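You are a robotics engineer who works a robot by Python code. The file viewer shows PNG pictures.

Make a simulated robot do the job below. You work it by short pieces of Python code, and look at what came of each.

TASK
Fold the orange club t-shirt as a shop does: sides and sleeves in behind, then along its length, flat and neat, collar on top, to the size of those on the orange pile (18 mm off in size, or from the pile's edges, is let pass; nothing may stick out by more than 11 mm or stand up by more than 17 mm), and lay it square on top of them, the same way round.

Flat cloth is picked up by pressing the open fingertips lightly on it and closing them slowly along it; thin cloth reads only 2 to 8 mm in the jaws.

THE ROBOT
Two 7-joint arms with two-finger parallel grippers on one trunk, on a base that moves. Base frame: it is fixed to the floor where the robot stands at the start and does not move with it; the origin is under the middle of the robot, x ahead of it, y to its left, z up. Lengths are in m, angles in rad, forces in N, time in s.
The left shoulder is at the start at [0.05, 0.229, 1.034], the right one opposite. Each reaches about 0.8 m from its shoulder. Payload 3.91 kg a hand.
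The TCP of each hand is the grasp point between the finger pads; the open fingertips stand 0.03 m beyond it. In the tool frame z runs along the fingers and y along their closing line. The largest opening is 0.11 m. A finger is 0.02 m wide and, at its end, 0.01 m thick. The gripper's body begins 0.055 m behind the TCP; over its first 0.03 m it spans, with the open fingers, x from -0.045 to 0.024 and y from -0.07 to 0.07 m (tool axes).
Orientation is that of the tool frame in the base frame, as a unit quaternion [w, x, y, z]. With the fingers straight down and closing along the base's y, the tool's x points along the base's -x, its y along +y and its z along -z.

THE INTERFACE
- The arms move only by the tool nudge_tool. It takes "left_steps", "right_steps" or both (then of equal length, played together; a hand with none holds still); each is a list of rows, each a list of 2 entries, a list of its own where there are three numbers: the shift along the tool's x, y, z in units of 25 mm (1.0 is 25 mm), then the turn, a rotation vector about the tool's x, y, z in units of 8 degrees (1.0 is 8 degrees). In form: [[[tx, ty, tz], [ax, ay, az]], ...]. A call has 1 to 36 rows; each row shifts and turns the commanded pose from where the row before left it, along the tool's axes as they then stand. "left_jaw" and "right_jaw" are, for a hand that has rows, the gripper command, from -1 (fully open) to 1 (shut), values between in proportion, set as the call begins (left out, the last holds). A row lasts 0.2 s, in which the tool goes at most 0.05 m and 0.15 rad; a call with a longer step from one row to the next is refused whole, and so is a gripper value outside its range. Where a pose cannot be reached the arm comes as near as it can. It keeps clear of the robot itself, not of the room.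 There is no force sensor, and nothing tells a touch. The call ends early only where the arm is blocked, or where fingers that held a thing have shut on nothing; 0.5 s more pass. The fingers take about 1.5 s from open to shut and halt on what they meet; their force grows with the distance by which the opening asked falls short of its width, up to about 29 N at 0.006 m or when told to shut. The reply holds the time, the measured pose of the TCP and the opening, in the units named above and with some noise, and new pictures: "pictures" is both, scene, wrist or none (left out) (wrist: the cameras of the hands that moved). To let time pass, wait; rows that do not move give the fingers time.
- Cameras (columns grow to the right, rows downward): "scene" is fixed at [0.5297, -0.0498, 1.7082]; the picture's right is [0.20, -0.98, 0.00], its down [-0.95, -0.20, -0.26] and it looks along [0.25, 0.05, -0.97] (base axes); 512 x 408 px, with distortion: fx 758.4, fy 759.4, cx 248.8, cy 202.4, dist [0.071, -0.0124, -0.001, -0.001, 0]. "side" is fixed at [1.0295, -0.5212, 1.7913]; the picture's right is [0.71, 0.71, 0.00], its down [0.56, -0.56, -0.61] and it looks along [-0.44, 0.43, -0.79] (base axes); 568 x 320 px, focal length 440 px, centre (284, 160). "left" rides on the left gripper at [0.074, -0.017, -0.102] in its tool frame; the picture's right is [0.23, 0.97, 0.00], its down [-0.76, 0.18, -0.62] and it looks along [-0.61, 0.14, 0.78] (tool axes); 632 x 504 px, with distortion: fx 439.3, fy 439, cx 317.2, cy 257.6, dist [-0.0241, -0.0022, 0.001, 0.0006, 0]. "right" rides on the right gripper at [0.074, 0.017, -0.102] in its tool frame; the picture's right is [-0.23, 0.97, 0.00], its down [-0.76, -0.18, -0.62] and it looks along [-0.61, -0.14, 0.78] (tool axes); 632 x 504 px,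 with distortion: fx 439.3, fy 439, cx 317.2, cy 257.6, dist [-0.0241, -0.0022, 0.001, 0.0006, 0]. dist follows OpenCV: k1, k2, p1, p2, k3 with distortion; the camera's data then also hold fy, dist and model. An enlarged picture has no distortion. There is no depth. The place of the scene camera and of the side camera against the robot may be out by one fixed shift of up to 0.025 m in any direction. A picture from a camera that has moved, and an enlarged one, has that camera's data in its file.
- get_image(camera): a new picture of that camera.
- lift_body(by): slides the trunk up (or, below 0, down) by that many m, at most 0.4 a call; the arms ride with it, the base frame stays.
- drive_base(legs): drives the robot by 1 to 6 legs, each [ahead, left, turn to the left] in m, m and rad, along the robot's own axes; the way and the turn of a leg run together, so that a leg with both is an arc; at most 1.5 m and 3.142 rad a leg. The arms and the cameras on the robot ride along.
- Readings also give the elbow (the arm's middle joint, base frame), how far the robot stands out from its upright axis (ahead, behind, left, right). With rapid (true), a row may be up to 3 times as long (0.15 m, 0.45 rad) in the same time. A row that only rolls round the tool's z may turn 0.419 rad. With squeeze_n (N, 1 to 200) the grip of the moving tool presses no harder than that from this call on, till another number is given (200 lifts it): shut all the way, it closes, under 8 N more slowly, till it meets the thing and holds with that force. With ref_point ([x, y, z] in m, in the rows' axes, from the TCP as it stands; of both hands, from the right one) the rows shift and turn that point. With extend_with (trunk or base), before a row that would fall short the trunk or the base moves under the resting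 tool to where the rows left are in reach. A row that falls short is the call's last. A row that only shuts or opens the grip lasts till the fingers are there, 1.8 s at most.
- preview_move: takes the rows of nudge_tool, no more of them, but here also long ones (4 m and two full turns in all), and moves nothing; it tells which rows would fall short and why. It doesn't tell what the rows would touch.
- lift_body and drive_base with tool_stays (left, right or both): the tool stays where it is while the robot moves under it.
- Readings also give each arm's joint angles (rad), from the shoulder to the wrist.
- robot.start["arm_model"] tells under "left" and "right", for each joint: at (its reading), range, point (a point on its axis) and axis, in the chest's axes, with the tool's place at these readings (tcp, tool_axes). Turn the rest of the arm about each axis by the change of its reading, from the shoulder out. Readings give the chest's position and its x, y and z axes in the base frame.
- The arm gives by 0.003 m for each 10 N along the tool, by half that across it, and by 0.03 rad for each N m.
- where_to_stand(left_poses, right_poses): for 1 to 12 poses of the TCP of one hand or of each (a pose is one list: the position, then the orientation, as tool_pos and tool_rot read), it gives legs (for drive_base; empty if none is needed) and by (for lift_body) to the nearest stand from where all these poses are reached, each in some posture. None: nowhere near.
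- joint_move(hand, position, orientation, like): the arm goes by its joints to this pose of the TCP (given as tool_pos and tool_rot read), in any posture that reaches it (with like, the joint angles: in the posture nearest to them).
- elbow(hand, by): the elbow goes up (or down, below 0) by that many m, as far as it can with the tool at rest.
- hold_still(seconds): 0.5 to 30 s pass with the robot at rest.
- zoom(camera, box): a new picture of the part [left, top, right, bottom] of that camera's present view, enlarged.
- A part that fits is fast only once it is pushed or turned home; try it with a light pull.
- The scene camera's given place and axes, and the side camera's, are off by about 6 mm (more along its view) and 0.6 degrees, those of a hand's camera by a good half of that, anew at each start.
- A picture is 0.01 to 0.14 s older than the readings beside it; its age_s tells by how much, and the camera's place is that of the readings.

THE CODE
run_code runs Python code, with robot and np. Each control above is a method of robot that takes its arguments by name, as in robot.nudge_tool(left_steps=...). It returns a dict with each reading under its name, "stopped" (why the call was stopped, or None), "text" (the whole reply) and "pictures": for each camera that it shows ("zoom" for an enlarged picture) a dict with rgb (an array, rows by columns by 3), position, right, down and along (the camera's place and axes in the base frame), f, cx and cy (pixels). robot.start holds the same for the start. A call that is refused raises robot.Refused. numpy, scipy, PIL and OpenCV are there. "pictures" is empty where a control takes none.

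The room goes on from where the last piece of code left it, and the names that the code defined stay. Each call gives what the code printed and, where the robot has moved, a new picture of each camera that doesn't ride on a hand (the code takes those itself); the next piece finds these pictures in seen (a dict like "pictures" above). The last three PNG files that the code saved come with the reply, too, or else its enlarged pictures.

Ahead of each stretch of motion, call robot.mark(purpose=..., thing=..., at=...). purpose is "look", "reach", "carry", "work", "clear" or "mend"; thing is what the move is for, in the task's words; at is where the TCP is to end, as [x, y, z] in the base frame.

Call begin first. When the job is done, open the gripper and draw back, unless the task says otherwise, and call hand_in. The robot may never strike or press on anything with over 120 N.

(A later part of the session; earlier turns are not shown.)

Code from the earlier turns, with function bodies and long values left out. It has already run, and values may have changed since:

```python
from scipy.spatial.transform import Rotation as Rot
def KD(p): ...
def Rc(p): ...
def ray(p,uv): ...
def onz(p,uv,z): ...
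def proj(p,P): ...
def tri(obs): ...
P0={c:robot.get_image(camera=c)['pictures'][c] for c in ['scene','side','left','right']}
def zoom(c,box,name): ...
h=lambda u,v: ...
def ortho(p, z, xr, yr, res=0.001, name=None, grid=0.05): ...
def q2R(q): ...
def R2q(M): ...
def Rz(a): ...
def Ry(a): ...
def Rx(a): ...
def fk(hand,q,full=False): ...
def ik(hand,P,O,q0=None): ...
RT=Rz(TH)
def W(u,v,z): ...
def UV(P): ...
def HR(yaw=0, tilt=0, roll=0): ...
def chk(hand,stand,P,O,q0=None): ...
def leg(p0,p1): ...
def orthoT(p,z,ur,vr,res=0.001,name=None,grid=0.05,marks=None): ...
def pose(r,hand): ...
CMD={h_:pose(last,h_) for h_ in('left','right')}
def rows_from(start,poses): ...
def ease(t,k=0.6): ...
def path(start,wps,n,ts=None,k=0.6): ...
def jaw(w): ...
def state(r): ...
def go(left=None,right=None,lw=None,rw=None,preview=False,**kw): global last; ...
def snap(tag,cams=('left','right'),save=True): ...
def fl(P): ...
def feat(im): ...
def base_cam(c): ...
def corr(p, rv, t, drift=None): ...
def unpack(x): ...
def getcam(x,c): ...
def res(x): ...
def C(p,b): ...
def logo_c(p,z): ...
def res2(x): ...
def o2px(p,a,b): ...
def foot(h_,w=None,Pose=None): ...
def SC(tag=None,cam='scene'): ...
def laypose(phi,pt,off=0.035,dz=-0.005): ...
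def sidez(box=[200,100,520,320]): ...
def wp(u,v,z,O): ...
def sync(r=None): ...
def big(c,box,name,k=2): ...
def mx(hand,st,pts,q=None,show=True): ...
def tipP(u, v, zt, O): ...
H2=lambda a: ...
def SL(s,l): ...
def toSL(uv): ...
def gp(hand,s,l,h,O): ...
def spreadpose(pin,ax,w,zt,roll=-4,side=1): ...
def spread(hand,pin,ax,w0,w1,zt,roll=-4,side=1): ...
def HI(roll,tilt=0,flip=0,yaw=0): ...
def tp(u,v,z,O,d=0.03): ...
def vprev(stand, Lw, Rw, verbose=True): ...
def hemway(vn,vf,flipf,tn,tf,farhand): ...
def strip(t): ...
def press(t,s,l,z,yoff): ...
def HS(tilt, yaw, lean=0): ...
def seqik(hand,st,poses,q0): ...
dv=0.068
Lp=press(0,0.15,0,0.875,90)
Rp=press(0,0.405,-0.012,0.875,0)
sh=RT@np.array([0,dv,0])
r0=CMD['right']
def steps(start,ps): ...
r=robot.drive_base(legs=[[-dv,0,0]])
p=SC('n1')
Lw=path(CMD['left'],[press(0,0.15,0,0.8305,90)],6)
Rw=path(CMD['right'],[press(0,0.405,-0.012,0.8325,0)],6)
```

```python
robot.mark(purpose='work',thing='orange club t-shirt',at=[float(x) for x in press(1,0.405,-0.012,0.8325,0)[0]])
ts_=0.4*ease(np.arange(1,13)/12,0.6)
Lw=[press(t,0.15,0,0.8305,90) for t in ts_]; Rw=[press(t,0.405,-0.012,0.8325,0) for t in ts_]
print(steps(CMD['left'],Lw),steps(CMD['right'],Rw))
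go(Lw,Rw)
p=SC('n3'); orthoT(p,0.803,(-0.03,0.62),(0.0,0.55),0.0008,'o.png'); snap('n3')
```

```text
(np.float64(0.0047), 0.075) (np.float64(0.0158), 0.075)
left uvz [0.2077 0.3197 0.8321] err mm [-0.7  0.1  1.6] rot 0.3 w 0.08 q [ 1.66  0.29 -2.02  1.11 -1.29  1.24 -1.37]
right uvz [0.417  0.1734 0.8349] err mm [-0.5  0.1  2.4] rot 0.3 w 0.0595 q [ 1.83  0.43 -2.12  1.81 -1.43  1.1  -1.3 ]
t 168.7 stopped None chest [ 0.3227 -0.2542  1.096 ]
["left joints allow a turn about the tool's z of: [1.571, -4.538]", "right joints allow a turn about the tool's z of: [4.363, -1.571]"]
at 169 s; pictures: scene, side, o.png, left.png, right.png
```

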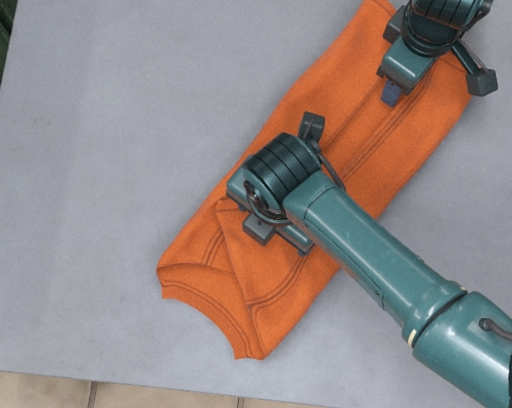

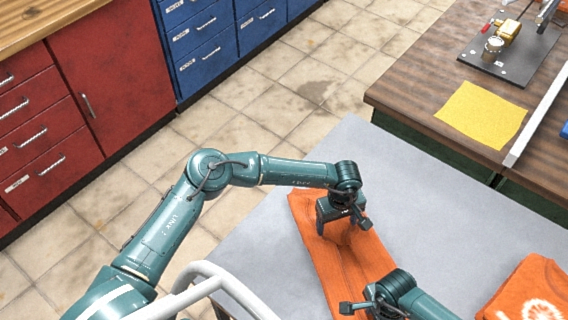

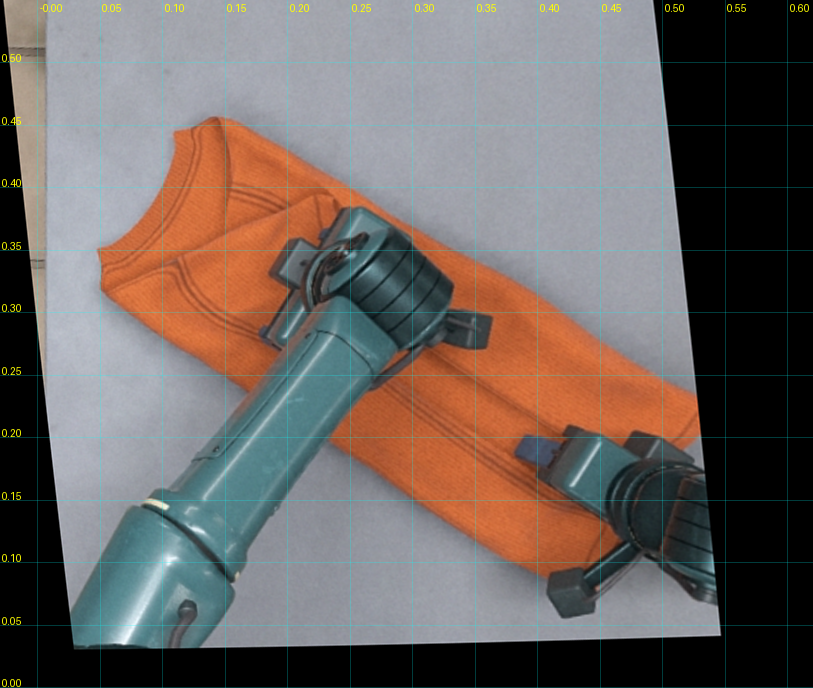

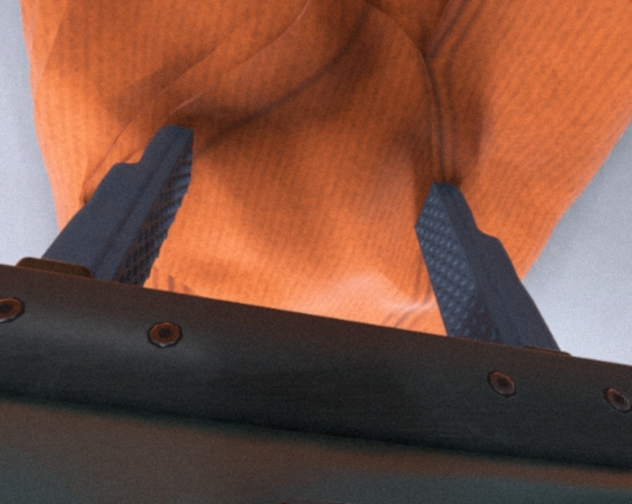

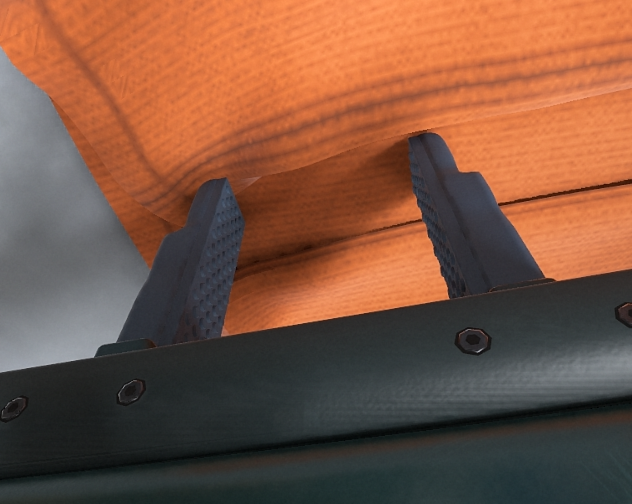

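```python
ts_=0.4+0.6*ease(np.arange(1,16)/15,0.6)
Lw=[press(t,0.15,0,0.8303,90) for t in ts_]; Rw=[press(t,0.405,-0.012,0.8325,0) for t in ts_]
print(steps(CMD['left'],Lw),steps(CMD['right'],Rw))
r=go(Lw,Rw,preview=True)
if 'every row' in r['text']:
    go(Lw,Rw)
    p=SC('n4'); orthoT(p,0.803,(0.1,0.62),(0.0,0.55),0.0008,'o.png'); snap('n4')
```

```text
(np.float64(0.0142), 0.09) (np.float64(0.0141), 0.09)
every row is in reach
left uvz [0.3548 0.3051 0.8323] err mm [-0.2  0.1  2. ] rot 0.4 w 0.08 q [ 1.59 -0.09 -1.94  0.83 -1.31  1.31 -2.25]
right uvz [0.3428 0.0502 0.8344] err mm [-0.2  0.2  1.9] rot 0.5 w 0.0595 q [ 1.88  0.19 -2.1   2.1  -1.51  1.02  0.22]
t 172.1 stopped None chest [ 0.3229 -0.254   1.0952]
["left joints allow a turn about the tool's z of: [0.698, -5.411]", "right joints allow a turn about the tool's z of: [2.793, -3.142]"]
at 172 s; pictures: scene, side, o.png, left.png, right.png
```

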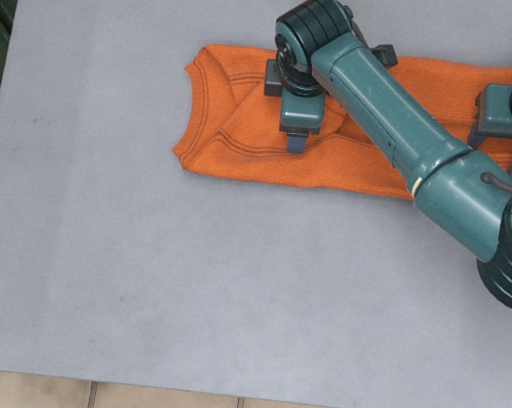

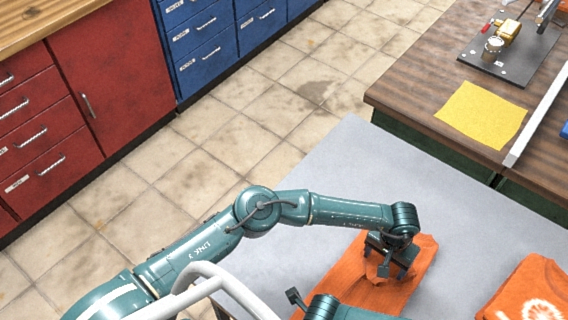

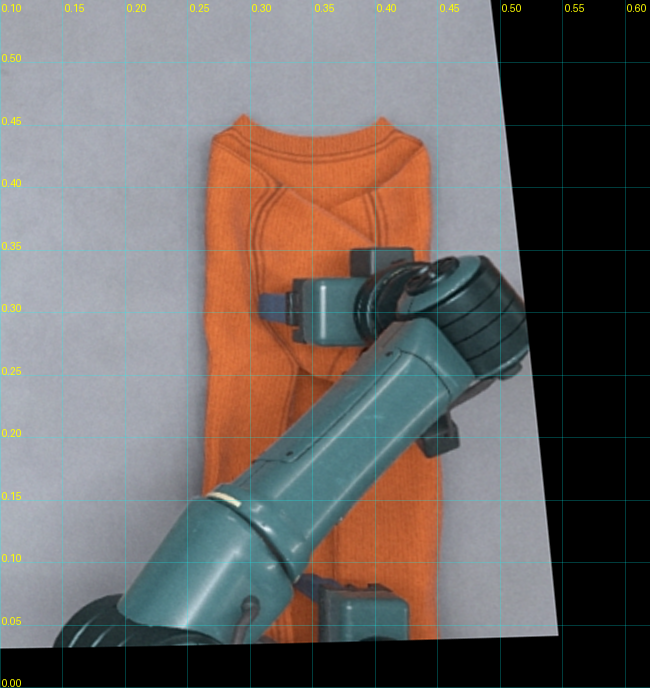

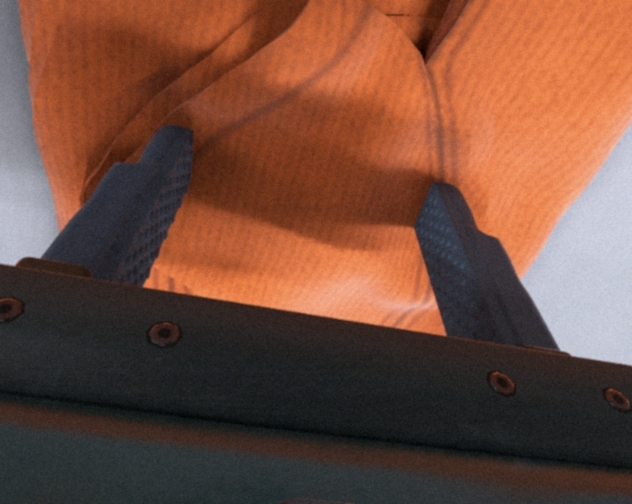

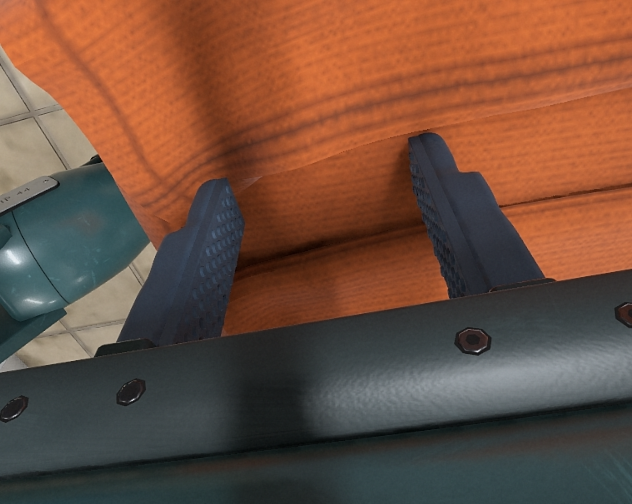

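```python
q=C(P0['rightn4'],'right'); orthoT(q,0.806,(0.2,0.48),(-0.1,0.16),0.0004,'o.png',grid=0.02)
print(UV(q['position']))
```

```text
[0.26939959 0.0668517  0.93713376]
at 172 s; pictures: o.png
```

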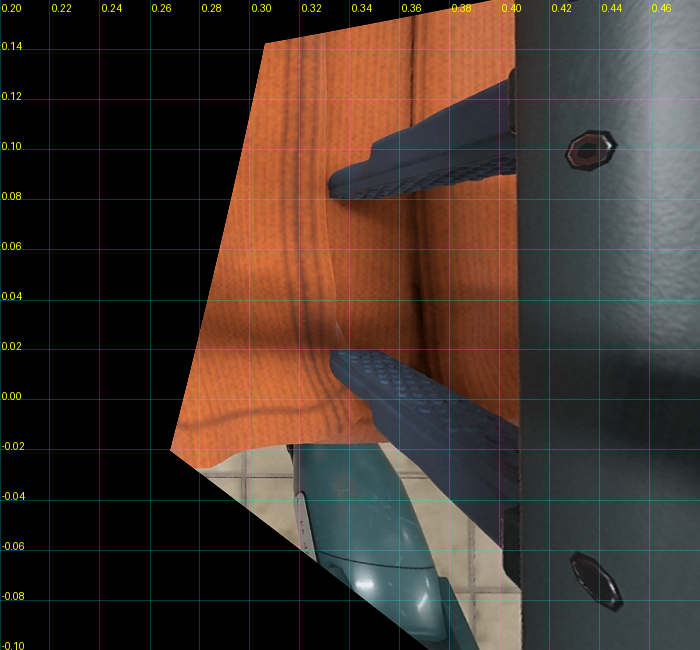

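```python
q3=C(P0['rightn3'],'right'); q4=C(P0['rightn4'],'right')
# project n3's picture with n4's camera pose (cloth rode with the hand)
q34=dict(q4); q34['rgb']=q3['rgb']
a=orthoT(q34,0.803,(0.24,0.42),(-0.06,0.06),0.0003,'a.png',grid=0.01)
b=orthoT(q4,0.803,(0.24,0.42),(-0.06,0.06),0.0003,'b.png',grid=0.01)
s=SC('n4','side'); orthoT(s,0.798,(-0.05,0.5),(-0.1,0.3),0.0007,'c.png')
```

```text
at 172 s; pictures: a.png, b.png, c.png
```

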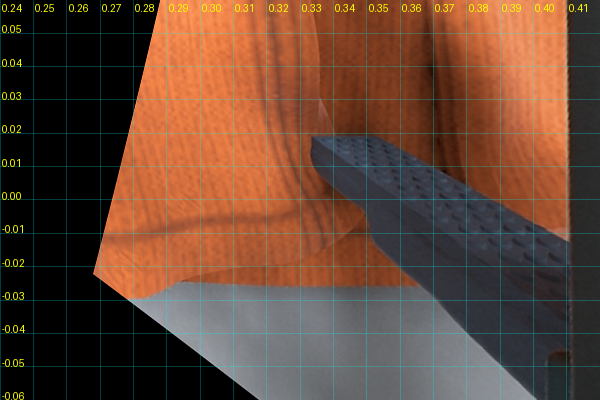

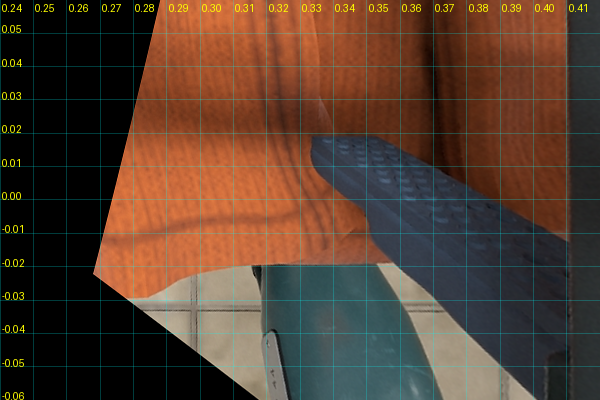

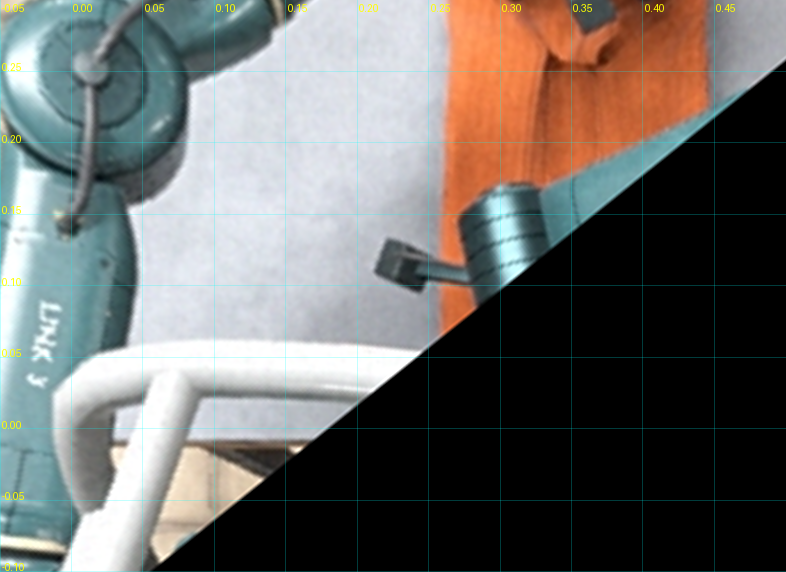

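```python
sh=RT@np.array([0,-0.013,0])
Lw=path(CMD['left'],[(CMD['left'][0]+sh,CMD['left'][1])],3); Rw=path(CMD['right'],[(CMD['right'][0]+sh,CMD['right'][1])],3)
go(Lw,Rw); snap('n5',('right',))
q=C(P0['rightn5'],'right'); orthoT(q,0.803,(0.24,0.42),(-0.07,0.05),0.0003,'b.png',grid=0.01)
print(robot.start['arm_model']['left'])
```

```text
left uvz [0.3548 0.2928 0.8319] err mm [-0.2  0.8  1.6] rot 0.5 w 0.08 q [ 1.61 -0.05 -1.94  0.93 -1.32  1.29 -2.19]
right uvz [0.3426 0.0379 0.8343] err mm [-0.4  0.9  1.8] rot 0.4 w 0.0595 q [ 1.88  0.18 -2.1   2.13 -1.53  1.02  0.27]
t 173.0 stopped None chest [ 0.3228 -0.254   1.0952]
["left joints allow a turn about the tool's z of: [0.698, -5.411]", "right joints allow a turn about the tool's z of: [3.316, -3.142]"]
{'at': [2.13925, 0.49986, -1.82579, 1.40324, -1.09083, 1.68913, -2.27661], 'range': [[-1.15192, 2.96706], [-0.40143, 2.56563], [-2.56563, 2.56563], [0.03491, 2.51327], [-2.86234, 2.86234], [-2.00713, 2.00713], [-3.00197, 3.00197]], 'point': [[0.05, 0.1646, 0.0], [0.05, 0.229, 0.0], [0.1188, 0.2736, 0.0439], [0.2898, 0.3606, 0.1472], [0.3643, 0.3002, 0.1675], [0.4954, 0.1457, 0.1911], [0.4954, 0.1458, 0.1361]], 'axis': [[0.0, -1.0, 0.0], [-0.5384, 0.0, 0.8427], [-0.7396, -0.4794, -0.4725], [0.4191, 0.2213, -0.8806], [-0.6427, 0.7574, -0.1155], [0.7624, 0.6471, 0.0011], [0.0009, -0.0027, 1.0]], 'slides': [False, False, False, False, False, False, False], 'tcp': [0.4953, 0.1462, 0.0011], 'tool_axes': [[-1.0, 0.0021, 0.0009], [0.0021, 1.0, 0.0027], [-0.0009, 0.0027, -1.0]]}
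at 174 s; pictures: scene, side, right.png, b.png
```

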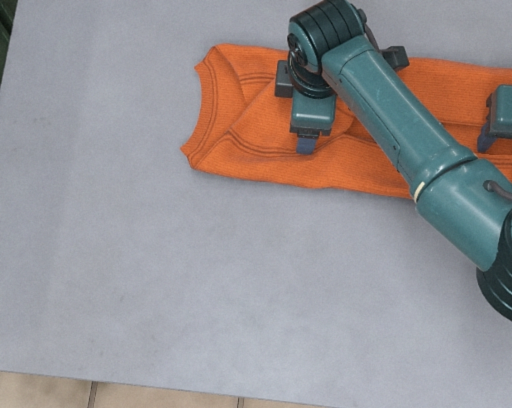

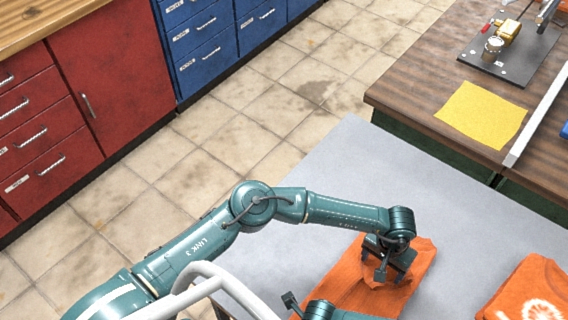

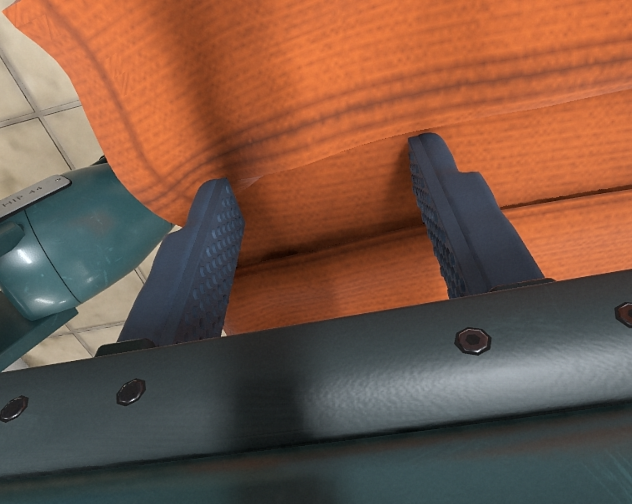

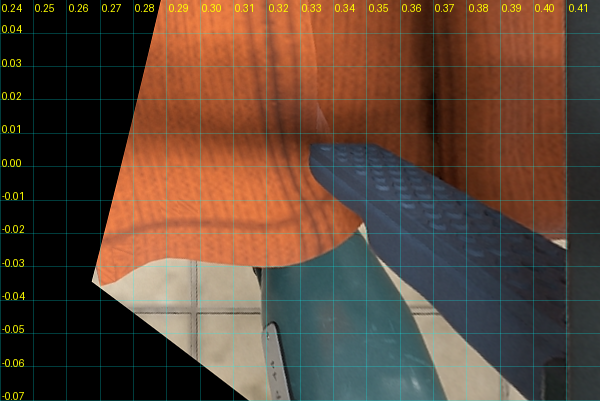

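```python
OL=HS(45,90,16); OR=HS(45,-90,-16)
du,dv=0.030,0.216
Lf=tp(0.29-du,-0.025+dv,0.875,OL); Rf=tp(0.413-du,-0.025+dv,0.875,OR)
l0=CMD['left']; r0=CMD['right']
Lw=path(l0,[(l0[0]+[0,0,0.035],l0[1]),(W(0.26,0.24,0.91),HS(15,50,8)),Lf],16,ts=[0.15,0.6,1])
Rw=path(r0,[(r0[0]+[0,0,0.035],r0[1]),(W(0.42,0.09,0.905),HS(18,-90,-8)),Rf],16,ts=[0.15,0.6,1])
print(steps(l0,Lw),steps(r0,Rw))
go(Lw,Rw,preview=True)
for a,b in zip(Lw,Rw):
    cl=a[0]+a[1]@np.array([0.074,-0.017,-0.102]); cr=b[0]+b[1]@np.array([0.074,0.017,-0.102])
    print(UV(a[0]).round(3),UV(b[0]).round(3),UV(cl).round(3),UV(cr).round(3),np.linalg.norm(cl-cr).round(3))
```

```text
(np.float64(0.0288), 0.167) (np.float64(0.0243), 0.094)
every row is in reach
[0.355 0.292 0.839] [0.343 0.037 0.841] [0.372 0.218 0.941] [0.269 0.054 0.943] 0.194
[0.355 0.292 0.849] [0.343 0.037 0.852] [0.372 0.218 0.951] [0.269 0.054 0.954] 0.194
[0.355 0.292 0.861] [0.343 0.037 0.864] [0.372 0.218 0.963] [0.269 0.054 0.966] 0.194
[0.353 0.291 0.871] [0.344 0.038 0.872] [0.373 0.217 0.972] [0.272 0.052 0.976] 0.194
[0.342 0.287 0.881] [0.354 0.042 0.881] [0.368 0.213 0.981] [0.283 0.05  0.987] 0.184
[0.321 0.28  0.891] [0.371 0.049 0.89 ] [0.354 0.207 0.99 ] [0.303 0.052 0.997] 0.163
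[0.296 0.269 0.9  ] [0.391 0.061 0.897] [0.335 0.198 0.998] [0.326 0.057 1.006] 0.142
[0.273 0.256 0.907] [0.409 0.074 0.903] [0.319 0.189 1.005] [0.347 0.064 1.013] 0.128
[0.261 0.243 0.91 ] [0.419 0.087 0.905] [0.312 0.18  1.008] [0.36  0.07  1.016] 0.119
[0.259 0.23  0.91 ] [0.42  0.101 0.905] [0.309 0.167 1.008] [0.364 0.073 1.015] 0.108
[0.257 0.217 0.909] [0.419 0.115 0.905] [0.306 0.152 1.007] [0.365 0.077 1.013] 0.096
[0.256 0.205 0.907] [0.415 0.129 0.904] [0.302 0.139 1.005] [0.364 0.081 1.01 ] 0.085
[0.254 0.194 0.905] [0.409 0.142 0.902] [0.3   0.126 1.002] [0.361 0.086 1.005] 0.073
[0.253 0.184 0.902] [0.403 0.154 0.9  ] [0.298 0.115 0.998] [0.357 0.091 1.   ] 0.064
[0.252 0.176 0.898] [0.397 0.163 0.897] [0.296 0.106 0.994] [0.352 0.095 0.995] 0.057
[0.252 0.171 0.895] [0.391 0.171 0.895] [0.295 0.099 0.991] [0.348 0.099 0.991] 0.054
at 174 s; pictures: scene, side
```

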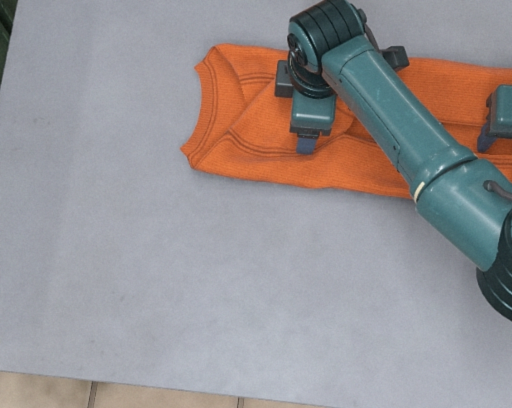

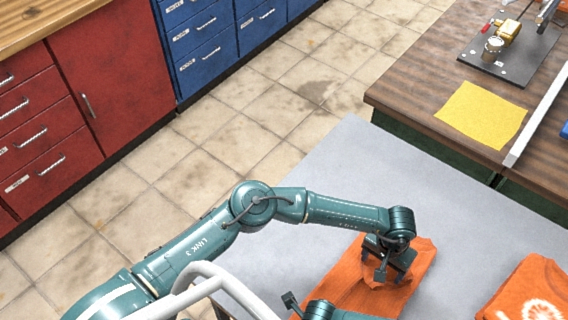

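```python
LN=18
def pairT(v,z,tilt,ul=0.29,ur=0.413,ln=None):
    ln=LN if ln is None else ln
    return tp(ul,v,z,HS(tilt,90,ln)),tp(ur,v,z,HS(tilt,-90,-ln))
Lf,Rf=pairT(-0.025+dv,0.875,45,0.29-du,0.413-du)
Lw=path(l0,[(l0[0]+[0,0,0.035],l0[1]),(W(0.26,0.24,0.91),HS(15,50,8)),Lf],19,ts=[0.15,0.6,1])
Rw=path(r0,[(r0[0]+[0,0,0.035],r0[1]),(W(0.42,0.09,0.905),HS(18,-90,-8)),Rf],19,ts=[0.15,0.6,1])
print(steps(l0,Lw),steps(r0,Rw)); go(Lw,Rw,preview=True)
seq=[pairT(-0.025,0.875,45),pairT(0.012,0.797,45),pairT(-0.01,0.81,45),pairT(-0.03,0.92,30),pairT(-0.02,1.03,0)]
vprev((0.353,-0.47,1.096),[Lw[3],Lw[9]][:0]+[s[0] for s in seq],[s[1] for s in seq])
```

```text
(np.float64(0.0239), 0.141) (np.float64(0.0204), 0.085)
every row is in reach
(0.353, -0.47, 1.096) every row is in reach
at 174 s; pictures: scene, side
```

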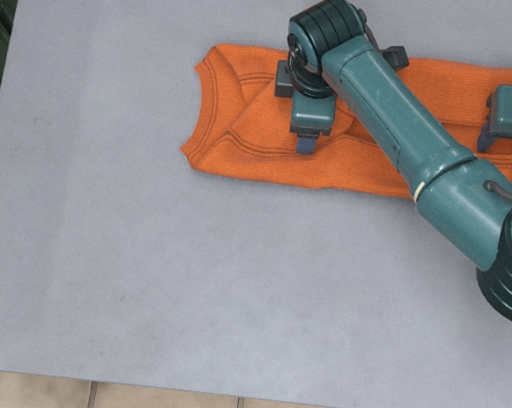

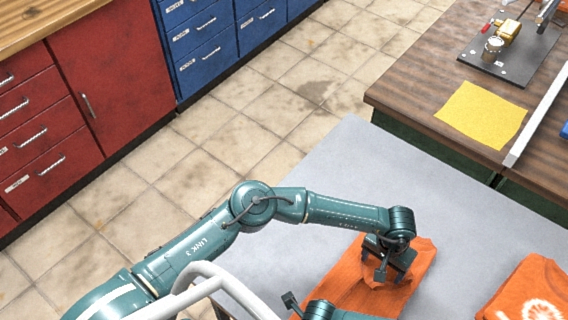

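```python
robot.mark(purpose='reach',thing='hem of the orange club t-shirt',at=[float(x) for x in pairT(-0.01,0.80,45)[0][0]])
r=go(Lw,Rw)
if r['stopped'] is None:
    r=robot.drive_base(legs=[[-dv,-du,0]]); last=r; sync(); state(r)
    snap('n6'); p=SC('n6'); orthoT(p,0.803,(0.1,0.62),(0.0,0.55),0.0008,'o.png')
```

```text
left uvz [0.2507 0.171  0.8952] err mm [-0.   0.2  0. ] rot 0.3 w 0.08 q [ 1.73  0.7  -2.03  2.34 -2.64  1.09  0.32]
right uvz [0.3921 0.1709 0.8945] err mm [-0.2  0.1 -0.7] rot 0.1 w 0.0597 q [ 1.84  0.62 -2.15  2.33 -2.64  1.03  0.44]
t 178.2 stopped None chest [ 0.3229 -0.2539  1.0957]
["left joints allow a turn about the tool's z of: [4.014, -3.665]", "right joints allow a turn about the tool's z of: [3.665, -4.014]"]
left uvz [ 0.2805 -0.0428  0.8949] err mm [0. 0. 0.] rot 0.0 w 0.08 q [ 1.73  0.7  -2.03  2.34 -2.64  1.09  0.32]
right uvz [ 0.4223 -0.0434  0.8953] err mm [0. 0. 0.] rot 0.0 w 0.0597 q [ 1.84  0.62 -2.15  2.33 -2.64  1.03  0.44]
t 180.1 stopped None chest [ 0.3515 -0.4683  1.0958]
at 180 s; pictures: scene, side, left.png, right.png, o.png
```

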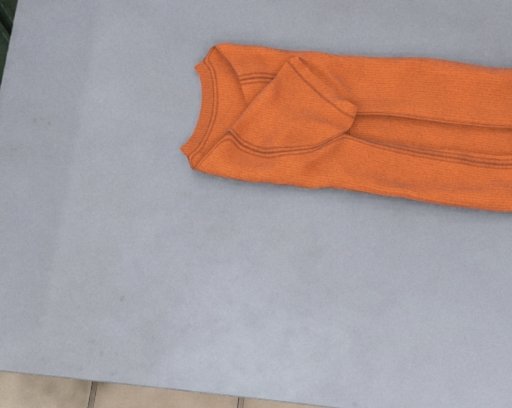

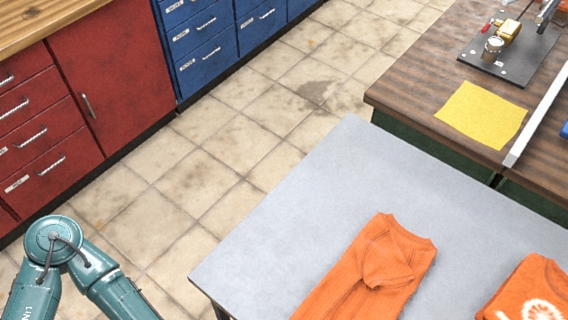

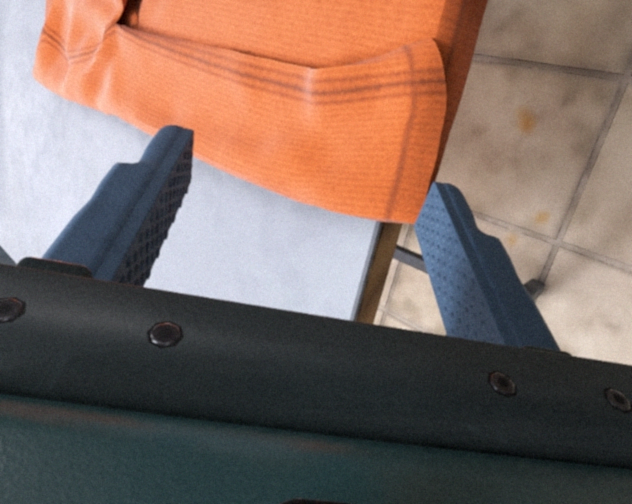

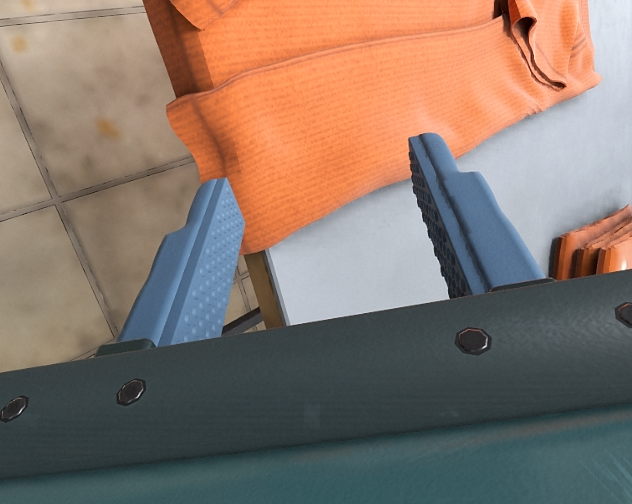

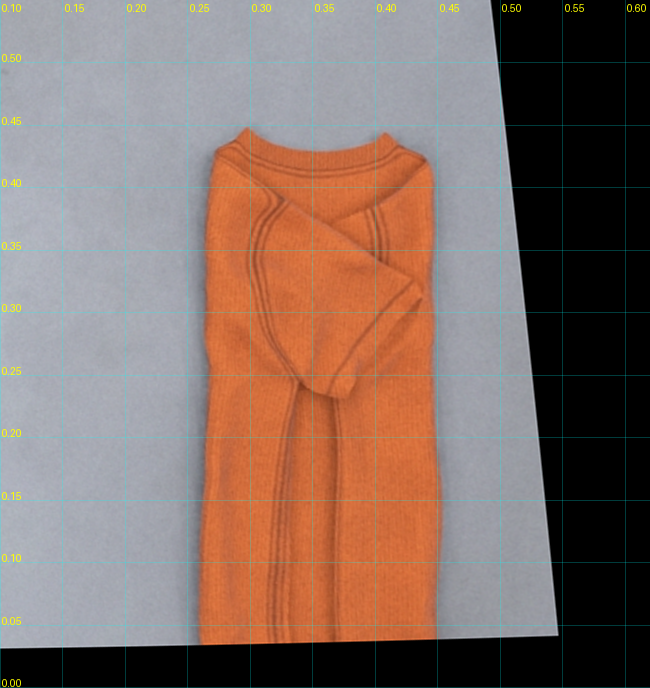

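```python
ql=C(P0['leftn6'],'left'); qr=C(P0['rightn6'],'right')
def rayT(q,px):
    P=onz(q,px,0.5); a=UV(q['position']); b=UV(np.ravel(P)); d=b-a; return a,d/np.linalg.norm(d)
def onp(q,px,ax,val):
    a,d=rayT(q,px); return a+d*(val-a[ax])/d[ax]
for nm,q,pp in (('L',ql,[(380,222),(355,320)]),('R',qr,[(267,250),(287,325)])):
    for px in pp: print(nm,'top edge',onp(q,px,2,0.798).round(4))
print(UV(ql['position']),UV(qr['position']))
zl=big('left',[330,0,530,240],'zl.png',k=1); zr=big('right',[110,0,330,280],'zr.png',k=1)
print(zl['rgb'].shape,zr['rgb'].shape)
```

```text
L top edge [ 0.2656 -0.0097  0.798 ]
L top edge [ 0.2086 -0.0108  0.798 ]
R top edge [ 0.4539 -0.0065  0.798 ]
R top edge [ 0.4996 -0.0074  0.798 ]
[ 0.31703042 -0.11854004  0.99120937] [ 0.38353481 -0.11668343  0.99119261]
(504, 632, 3) (504, 632, 3)
at 180 s; pictures: zl.png, zr.png
```

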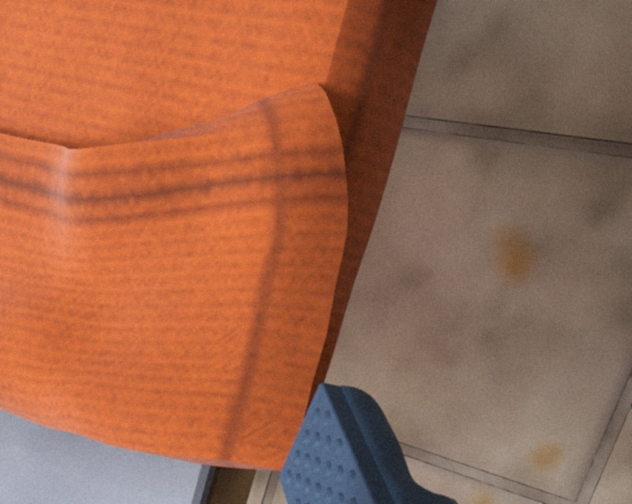

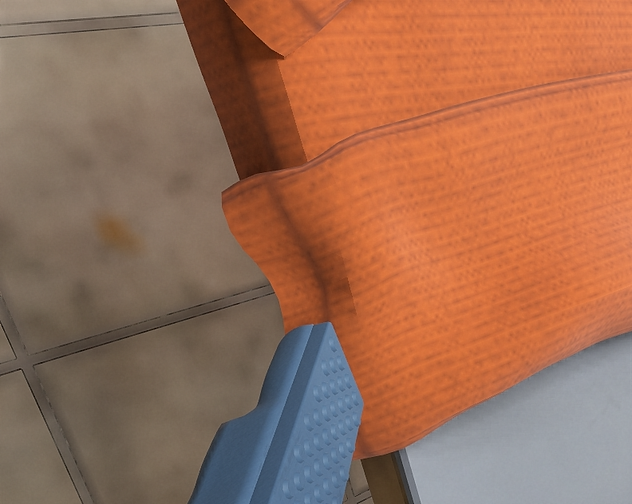

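```python
X,e=tri([(ql,(435,38)),(qr,(201,30))]); print('left flap corner',UV(X).round(4),e)
E=np.array([-0.009,0.800])
def circ(q,px,R):
    a,d=rayT(q,px); t=np.linspace(0.1,0.4,3001); P=a+d*t[:,None]; r=np.linalg.norm(P[:,1:]-E,axis=1)
    i=np.where(np.diff(np.sign(r-R))!=0)[0]; return [P[k].round(4) for k in i], r.min().round(4)
for nm,q,pp in (('L body',ql,[(487,0),(470,65),(452,125),(437,182)]),('L crease',ql,[(444,0),(436,35)]),('L flap',ql,[(446,100),(440,160),(415,222),(390,221)]),('R body',qr,[(143,0),(178,97)]),('R crease',qr,[(200,32),(213,88)]),('R flap',qr,[(166,105),(185,145),(201,181),(243,254),(267,249)])):
    for px in pp: print(nm,px,circ(q,px,0.029))
```

```text
left flap corner [ 0.35   -0.0206  0.8166] [0.0016, 0.0016]
L body (487, 0) ([array([ 0.3664, -0.0363,  0.8099]), array([ 0.3765, -0.0195,  0.773 ])], np.float64(0.0207))
L body (470, 65) ([array([ 0.3428, -0.0367,  0.8087]), array([ 0.3478, -0.021 ,  0.7736])], np.float64(0.0217))
L body (452, 125) ([array([ 0.3189, -0.0368,  0.8086]), array([ 0.3193, -0.0211,  0.7736])], np.float64(0.0218))
L body (437, 182) ([array([ 0.2944, -0.0371,  0.8071]), array([ 0.2904, -0.0227,  0.7744])], np.float64(0.0229))
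L crease (444, 0) ([array([ 0.3619, -0.0257,  0.8237]), array([0.3754, 0.0022, 0.7733])], np.float64(0.0032))
L crease (436, 35) ([array([ 0.3497, -0.0262,  0.8234]), array([0.3594, 0.0015, 0.773 ])], np.float64(0.0038))
L flap (446, 100) ([array([ 0.3277, -0.0339,  0.815 ]), array([ 0.3304, -0.013 ,  0.7713])], np.float64(0.016))
L flap (440, 160) ([array([ 0.3039, -0.0365,  0.8094]), array([ 0.3013, -0.0202,  0.7733])], np.float64(0.0212))
L flap (415, 222) ([array([ 0.2754, -0.0352,  0.8127]), array([ 0.266 , -0.0161,  0.772 ])], np.float64(0.0183))
L flap (390, 221) ([array([ 0.2741, -0.0279,  0.822 ]), array([ 0.2614, -0.0012,  0.7721])], np.float64(0.0063))
R body (143, 0) ([array([ 0.3359, -0.0361,  0.8105]), array([ 0.3261, -0.0193,  0.7729])], np.float64(0.0204))
R body (178, 97) ([array([ 0.3726, -0.0352,  0.8126]), array([ 0.3701, -0.0167,  0.7721])], np.float64(0.0186))
R crease (200, 32) ([array([ 0.3521, -0.024 ,  0.8248]), array([0.3426, 0.0042, 0.7742])], np.float64(0.001))
R crease (213, 88) ([array([ 0.3726, -0.025 ,  0.8242]), array([0.3693, 0.0028, 0.7736])], np.float64(0.0023))
R flap (166, 105) ([array([ 0.3742, -0.0377,  0.8044]), array([ 0.3727, -0.0259,  0.7764])], np.float64(0.0247))
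R flap (185, 145) ([array([ 0.3914, -0.0368,  0.8083]), array([ 0.3929, -0.0218,  0.774 ])], np.float64(0.0221))
R flap (201, 181) ([array([ 0.4075, -0.0359,  0.8108]), array([ 0.4125, -0.019 ,  0.7728])], np.float64(0.0202))
R flap (243, 254) ([array([ 0.4431, -0.031 ,  0.8189]), array([ 0.4596, -0.0072,  0.7711])], np.float64(0.0112))
R flap (267, 249) ([array([ 0.4434, -0.0222,  0.8258]), array([0.4616, 0.0065, 0.7756])], np.float64(0.0013))
at 180 s; pictures: none, as the robot has not moved
```

```python
def scoop(hand,u,vt,zt,w,tilt=45):
    O=HS(tilt,90,LN) if hand=='left' else HS(tilt,-90,-LN)
    a=np.radians(tilt)
    return tp(u,vt+w/2*np.cos(a),zt+w/2*np.sin(a),O)
Lw=path(CMD['left'],[scoop('left',0.278,-0.052,0.81,0.09),scoop('left',0.272,-0.045,0.766,0.09)],7)
Rw=path(CMD['right'],[scoop('right',0.432,-0.050,0.814,0.09),scoop('right',0.440,-0.043,0.770,0.09)],7)
print(steps(CMD['left'],Lw),steps(CMD['right'],Rw))
r=go(Lw,Rw,preview=True)
if 'every row' in r['text']:
    go(Lw,Rw,lw=0.09,rw=0.09); snap('n7')
```

```text
(np.float64(0.0151), 0.002) (np.float64(0.0147), 0.002)
every row is in reach
left uvz [ 0.262  -0.0338  0.8186] err mm [-0.7 -0.4  0.6] rot 0.3 w 0.09 q [ 0.9   0.82 -1.42  2.22 -2.86  1.12 -0.15]
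right uvz [ 0.4496 -0.0317  0.8215] err mm [ 0.3 -0.3 -0.5] rot 0.2 w 0.0897 q [ 1.33  0.8  -1.87  2.22 -2.86  1.01  0.14]
t 182.1 stopped None chest [ 0.3516 -0.4687  1.0951]
["left joints allow a turn about the tool's z of: [2.793, -3.316]", "right joints allow a turn about the tool's z of: [3.665, -3.142]"]
at 182 s; pictures: scene, side, left.png, right.png
```

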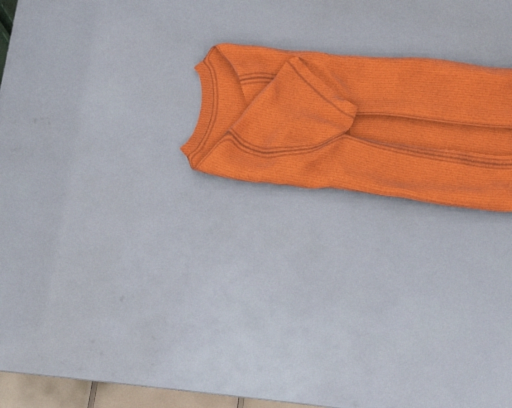

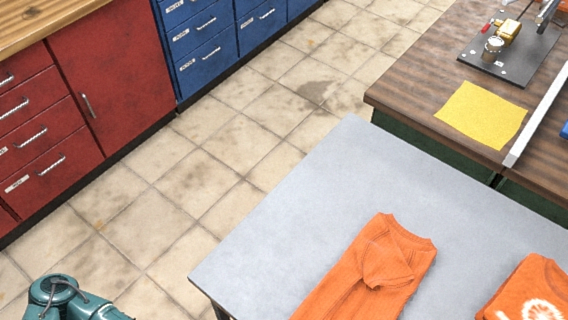

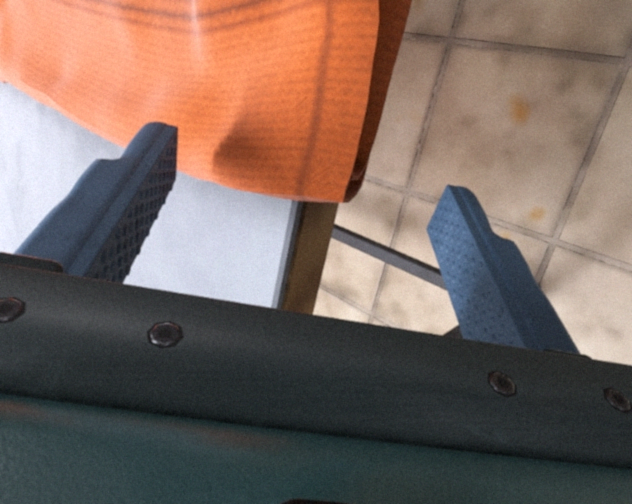

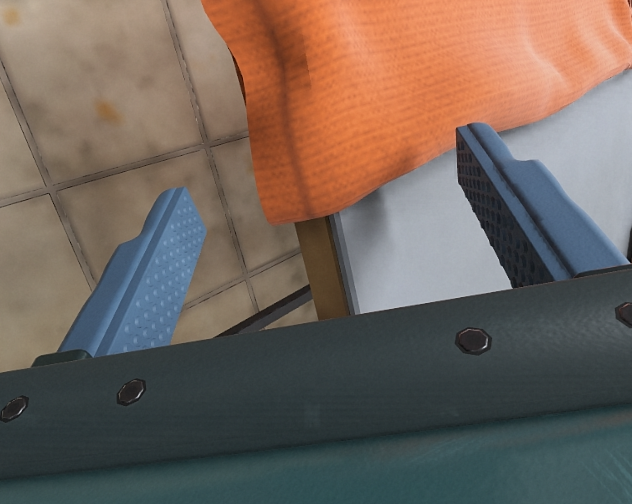

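```python
ql7=C(P0['leftn7'],'left'); qr7=C(P0['rightn7'],'right')
def line2(qa,pa,qb,pb):
    # 3D line from two image lines
    N=[];D=[]
    for q,pp in ((qa,pa),(qb,pb)):
        a,d1=rayT(q,pp[0]); _,d2=rayT(q,pp[1]); n=np.cross(d1,d2); n/=np.linalg.norm(n); N.append(n); D.append(n@a)
    return N,D
def at_u(N,D,u):
    return np.linalg.solve(np.array([N[0],N[1],[1,0,0]]),[D[0],D[1],u]).round(4)
N,D=line2(ql,[(380,222),(355,320)],ql7,[(295,200),(273,307)]); print('L table top',at_u(N,D,0.25))
N,D=line2(ql,[(402,225),(373,323)],ql7,[(336,203),(312,315)]); print('L table bottom',at_u(N,D,0.25))
N,D=line2(qr,[(267,250),(287,325)],qr7,[(339,211),(360,314)]); print('R table top',at_u(N,D,0.47))
N,D=line2(qr,[(243,255),(267,328)],qr7,[(294,222),(319,320)]); print('R table bottom',at_u(N,D,0.47))
N,D=line2(ql,[(470,65),(437,182)],ql7,[(411,0),(364,180)]); print('L body hem',at_u(N,D,0.28),at_u(N,D,0.3),at_u(N,D,0.32))
X,e=tri([(ql,(415,223)),(ql7,(346,203))]); print('L corner',UV(X).round(4),e)
X,e=tri([(ql,(388,221)),(ql7,(306,200))]); print('L stitch at side',UV(X).round(4),e)
X,e=tri([(qr,(240,254)),(qr7,(271,225))]); print('R corner',UV(X).round(4),e)
for nm,q,pp in (('L',ql7,[(346,203),(356,198),(364,178),(380,120),(411,0),(372,100),(379,0)]),('R',qr7,[(271,225),(250,150),(246,105),(233,55),(203,0)])):
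    for px in pp: print(nm,px,circ(q,px,0.029), onp(q,px,2,0.79).round(4))
for nm,q,pp in (('L',ql7,[(295,200),(273,307)]),('R',qr7,[(339,211),(360,314)])):
    for px in pp: print(nm,'top edge',onp(q,px,2,0.798).round(4),onp(q,px,2,0.803).round(4))
```

```text
L table top [ 0.25   -0.0134  0.8039]
L table bottom [ 0.25   -0.0119  0.7777]
R table top [ 0.47   -0.0148  0.8118]
R table bottom [ 0.47   -0.0129  0.7828]
L body hem [ 0.28   -0.0311  0.7928] [ 0.3    -0.0292  0.7896] [ 0.32   -0.0274  0.7865]
L corner [ 0.2687 -0.0251  0.7909] [0.0012, 0.0012]
L stitch at side [ 0.267  -0.0154  0.8006] [0.0012, 0.0012]
R corner [0.4682 0.0067 0.7361] [0.0026, 0.0026]
L (346, 203) ([array([ 0.2718, -0.0369,  0.8083]), array([ 0.2625, -0.0117,  0.7712])], np.float64(0.0184)) [ 0.2672 -0.0245  0.79  ]
L (356, 198) ([array([ 0.2735, -0.0376,  0.8048]), array([ 0.266 , -0.0162,  0.772 ])], np.float64(0.0214)) [ 0.2701 -0.028   0.79  ]
L (364, 178) ([array([ 0.2797, -0.0378,  0.8036]), array([ 0.2744, -0.0178,  0.7724])], np.float64(0.0223)) [ 0.2774 -0.0291  0.79  ]
L (380, 120) ([array([ 0.2967, -0.0379,  0.803 ]), array([ 0.2962, -0.0185,  0.7727])], np.float64(0.0227)) [ 0.2965 -0.0296  0.79  ]
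L (411, 0) ([array([ 0.328 , -0.0379,  0.8029]), array([ 0.336 , -0.0187,  0.7727])], np.float64(0.0228)) [ 0.3314 -0.0297  0.79  ]
L (372, 100) ([array([ 0.3014, -0.0369,  0.808 ]), array([ 0.3024, -0.012 ,  0.7712])], np.float64(0.0186)) [ 0.3019 -0.0247  0.79  ]
L (379, 0) ([array([ 0.325 , -0.035 ,  0.8129]), array([ 0.3358, -0.0048,  0.7714])], np.float64(0.0134)) [ 0.3309 -0.0184  0.79  ]
R (271, 225) ([array([ 0.4449, -0.0374,  0.8061]), array([ 0.455 , -0.0167,  0.7721])], np.float64(0.0211)) [ 0.4497 -0.0276  0.79  ]
R (250, 150) ([array([ 0.422 , -0.0375,  0.8058]), array([ 0.425 , -0.0171,  0.7722])], np.float64(0.0214)) [ 0.4234 -0.0279  0.79  ]
R (246, 105) ([array([ 0.4099, -0.0367,  0.8087]), array([ 0.4092, -0.0133,  0.7714])], np.float64(0.0189)) [ 0.4095 -0.025   0.79  ]
R (233, 55) ([array([ 0.3969, -0.0367,  0.8087]), array([ 0.3918, -0.0133,  0.7714])], np.float64(0.0188)) [ 0.3944 -0.025   0.79  ]
R (203, 0) ([array([ 0.3819, -0.0378,  0.8031]), array([ 0.3741, -0.0204,  0.7734])], np.float64(0.0233)) [ 0.3785 -0.0302  0.79  ]
L top edge [ 0.2634 -0.0082  0.798 ] [ 0.2649 -0.0126  0.803 ]
L top edge [ 0.22   -0.0082  0.798 ] [ 0.2234 -0.0125  0.803 ]
R top edge [ 0.4526 -0.0028  0.798 ] [ 0.4509 -0.007   0.803 ]
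R top edge [ 0.4958 -0.0031  0.798 ] [ 0.4923 -0.0074  0.803 ]
at 182 s; pictures: none, as the robot has not moved
```

```python
Lw=path(CMD['left'],[scoop('left',0.281,-0.030,0.766,0.09),scoop('left',0.286,-0.019,0.772,0.09),scoop('left',0.286,-0.020,0.786,0.09)],6)
Rw=path(CMD['right'],[scoop('right',0.433,-0.029,0.769,0.09),scoop('right',0.429,-0.018,0.775,0.09),scoop('right',0.429,-0.019,0.789,0.09)],6)
r=go(Lw,Rw,preview=True)
if 'every row' in r['text']:
    go(Lw,Rw); snap('n8')
```

```text
every row is in reach
left uvz [ 0.2771 -0.0089  0.8381] err mm [ 0.4 -0.5  0.1] rot 0.3 w 0.09 q [ 0.97  0.75 -1.38  2.16 -2.77  1.15 -0.19]
right uvz [ 0.4385 -0.0079  0.8408] err mm [ 0.2 -0.5 -0.2] rot 0.2 w 0.0897 q [ 1.38  0.76 -1.83  2.16 -2.75  1.    0.1 ]
t 183.7 stopped None chest [ 0.3516 -0.4686  1.0951]
["left joints allow a turn about the tool's z of: [3.665, -3.665]", "right joints allow a turn about the tool's z of: [3.84, -3.665]"]
at 185 s; pictures: scene, side, left.png, right.png
```

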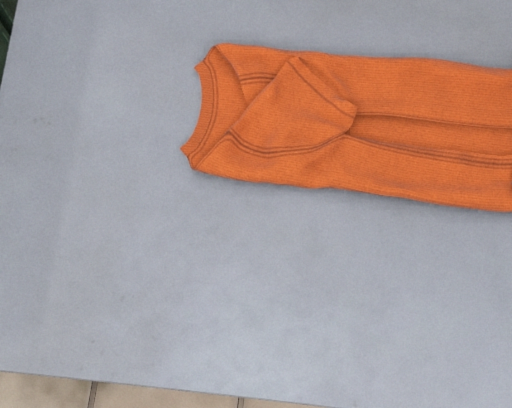

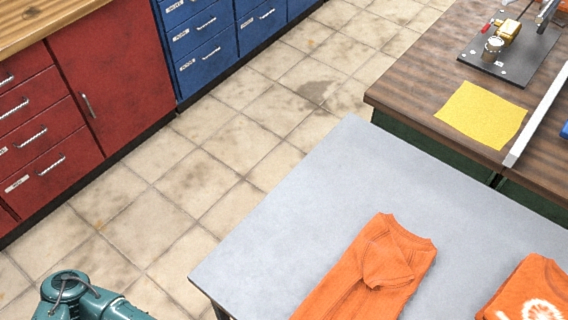

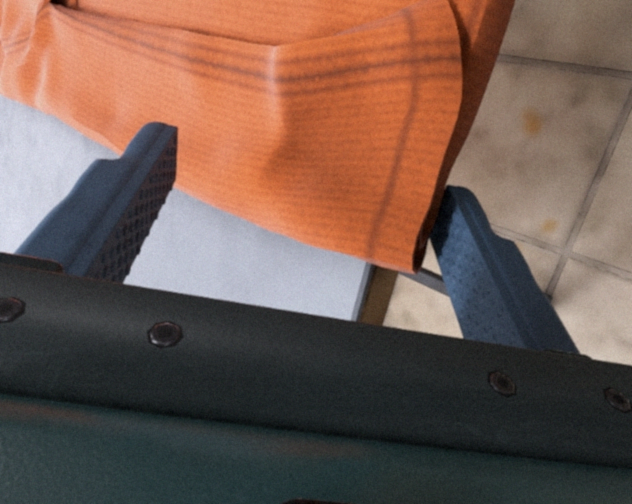

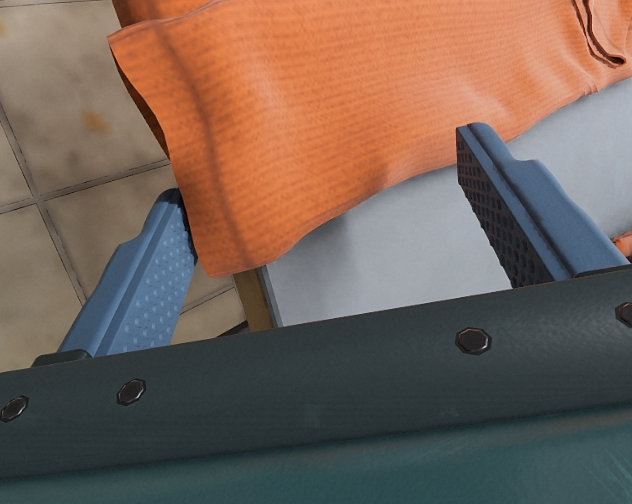

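```python
ql8=C(P0['leftn8'],'left'); qr8=C(P0['rightn8'],'right')
for h,q,sg in (('left',ql8,1),('right',qr8,-1)):
    p,o=pose(last,h); w=last[h+'_width']
    for yy in (w/2,-w/2):
        pts=[p+o@np.array([xx,yy,0.03]) for xx in (-0.01,0.01)]
        print(h,yy,[UV(x).round(4) for x in pts],proj(q,pts).round(0))
for nm,q,pp in (('L',ql8,[(447,186),(428,230),(415,271),(514,0),(470,135),(432,228),(371,262)]),('R',qr8,[(181,190),(198,262),(209,277),(166,153),(112,60),(266,264)])):
    for px in pp: print(nm,px,onp(q,px,2,0.775).round(4),onp(q,px,2,0.79).round(4),onp(q,px,2,0.803).round(4))
zl=big('left',[350,140,530,290],'zl.png',k=1); zr=big('right',[110,140,290,300],'zr.png',k=1)
```

```text
left 0.045 [array([ 0.2769, -0.0184,  0.7839]), array([ 0.2959, -0.0229,  0.7884])] [[422. 230.]
 [444. 184.]]
left -0.045 [array([0.2771, 0.0453, 0.8474]), array([0.2961, 0.0409, 0.8518])] [[176. 181.]
 [178. 127.]]
right 0.04485 [array([0.4386, 0.0462, 0.8502]), array([0.4196, 0.0418, 0.8546])] [[456. 185.]
 [453. 130.]]
right -0.04485 [array([ 0.4387, -0.0172,  0.7867]), array([ 0.4197, -0.0216,  0.7911])] [[209. 233.]
 [187. 187.]]
L (447, 186) [ 0.2939 -0.0187  0.775 ] [ 0.2957 -0.0249  0.79  ] [ 0.2973 -0.0302  0.803 ]
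L (428, 230) [ 0.2756 -0.0168  0.775 ] [ 0.2791 -0.0231  0.79  ] [ 0.2822 -0.0286  0.803 ]
L (415, 271) [ 0.2579 -0.0168  0.775 ] [ 0.2631 -0.0231  0.79  ] [ 0.2677 -0.0286  0.803 ]
L (514, 0) [ 0.3576 -0.0214  0.775 ] [ 0.3534 -0.0273  0.79  ] [ 0.3498 -0.0325  0.803 ]
L (470, 135) [ 0.3134 -0.0211  0.775 ] [ 0.3134 -0.0271  0.79  ] [ 0.3134 -0.0322  0.803 ]
L (432, 228) [ 0.2769 -0.0181  0.775 ] [ 0.2803 -0.0243  0.79  ] [ 0.2833 -0.0297  0.803 ]
L (371, 262) [0.2533 0.0038 0.775 ] [ 0.259  -0.0045  0.79  ] [ 0.2639 -0.0117  0.803 ]
R (181, 190) [ 0.422  -0.0176  0.775 ] [ 0.42   -0.0235  0.79  ] [ 0.4183 -0.0287  0.803 ]
R (198, 262) [ 0.4507 -0.0203  0.775 ] [ 0.446 -0.026  0.79 ] [ 0.442  -0.0309  0.803 ]
R (209, 277) [ 0.4584 -0.0179  0.775 ] [ 0.453  -0.0238  0.79  ] [ 0.4483 -0.0289  0.803 ]
R (166, 153) [ 0.4076 -0.0186  0.775 ] [ 0.4069 -0.0245  0.79  ] [ 0.4064 -0.0295  0.803 ]
R (112, 60) [ 0.3743 -0.0264  0.775 ] [ 0.3767 -0.0315  0.79  ] [ 0.3788 -0.0359  0.803 ]
R (266, 264) [0.4641 0.009  0.775 ] [4.582e-01 6.000e-04 7.900e-01] [ 0.4531 -0.0067  0.803 ]
at 185 s; pictures: zl.png, zr.png
```

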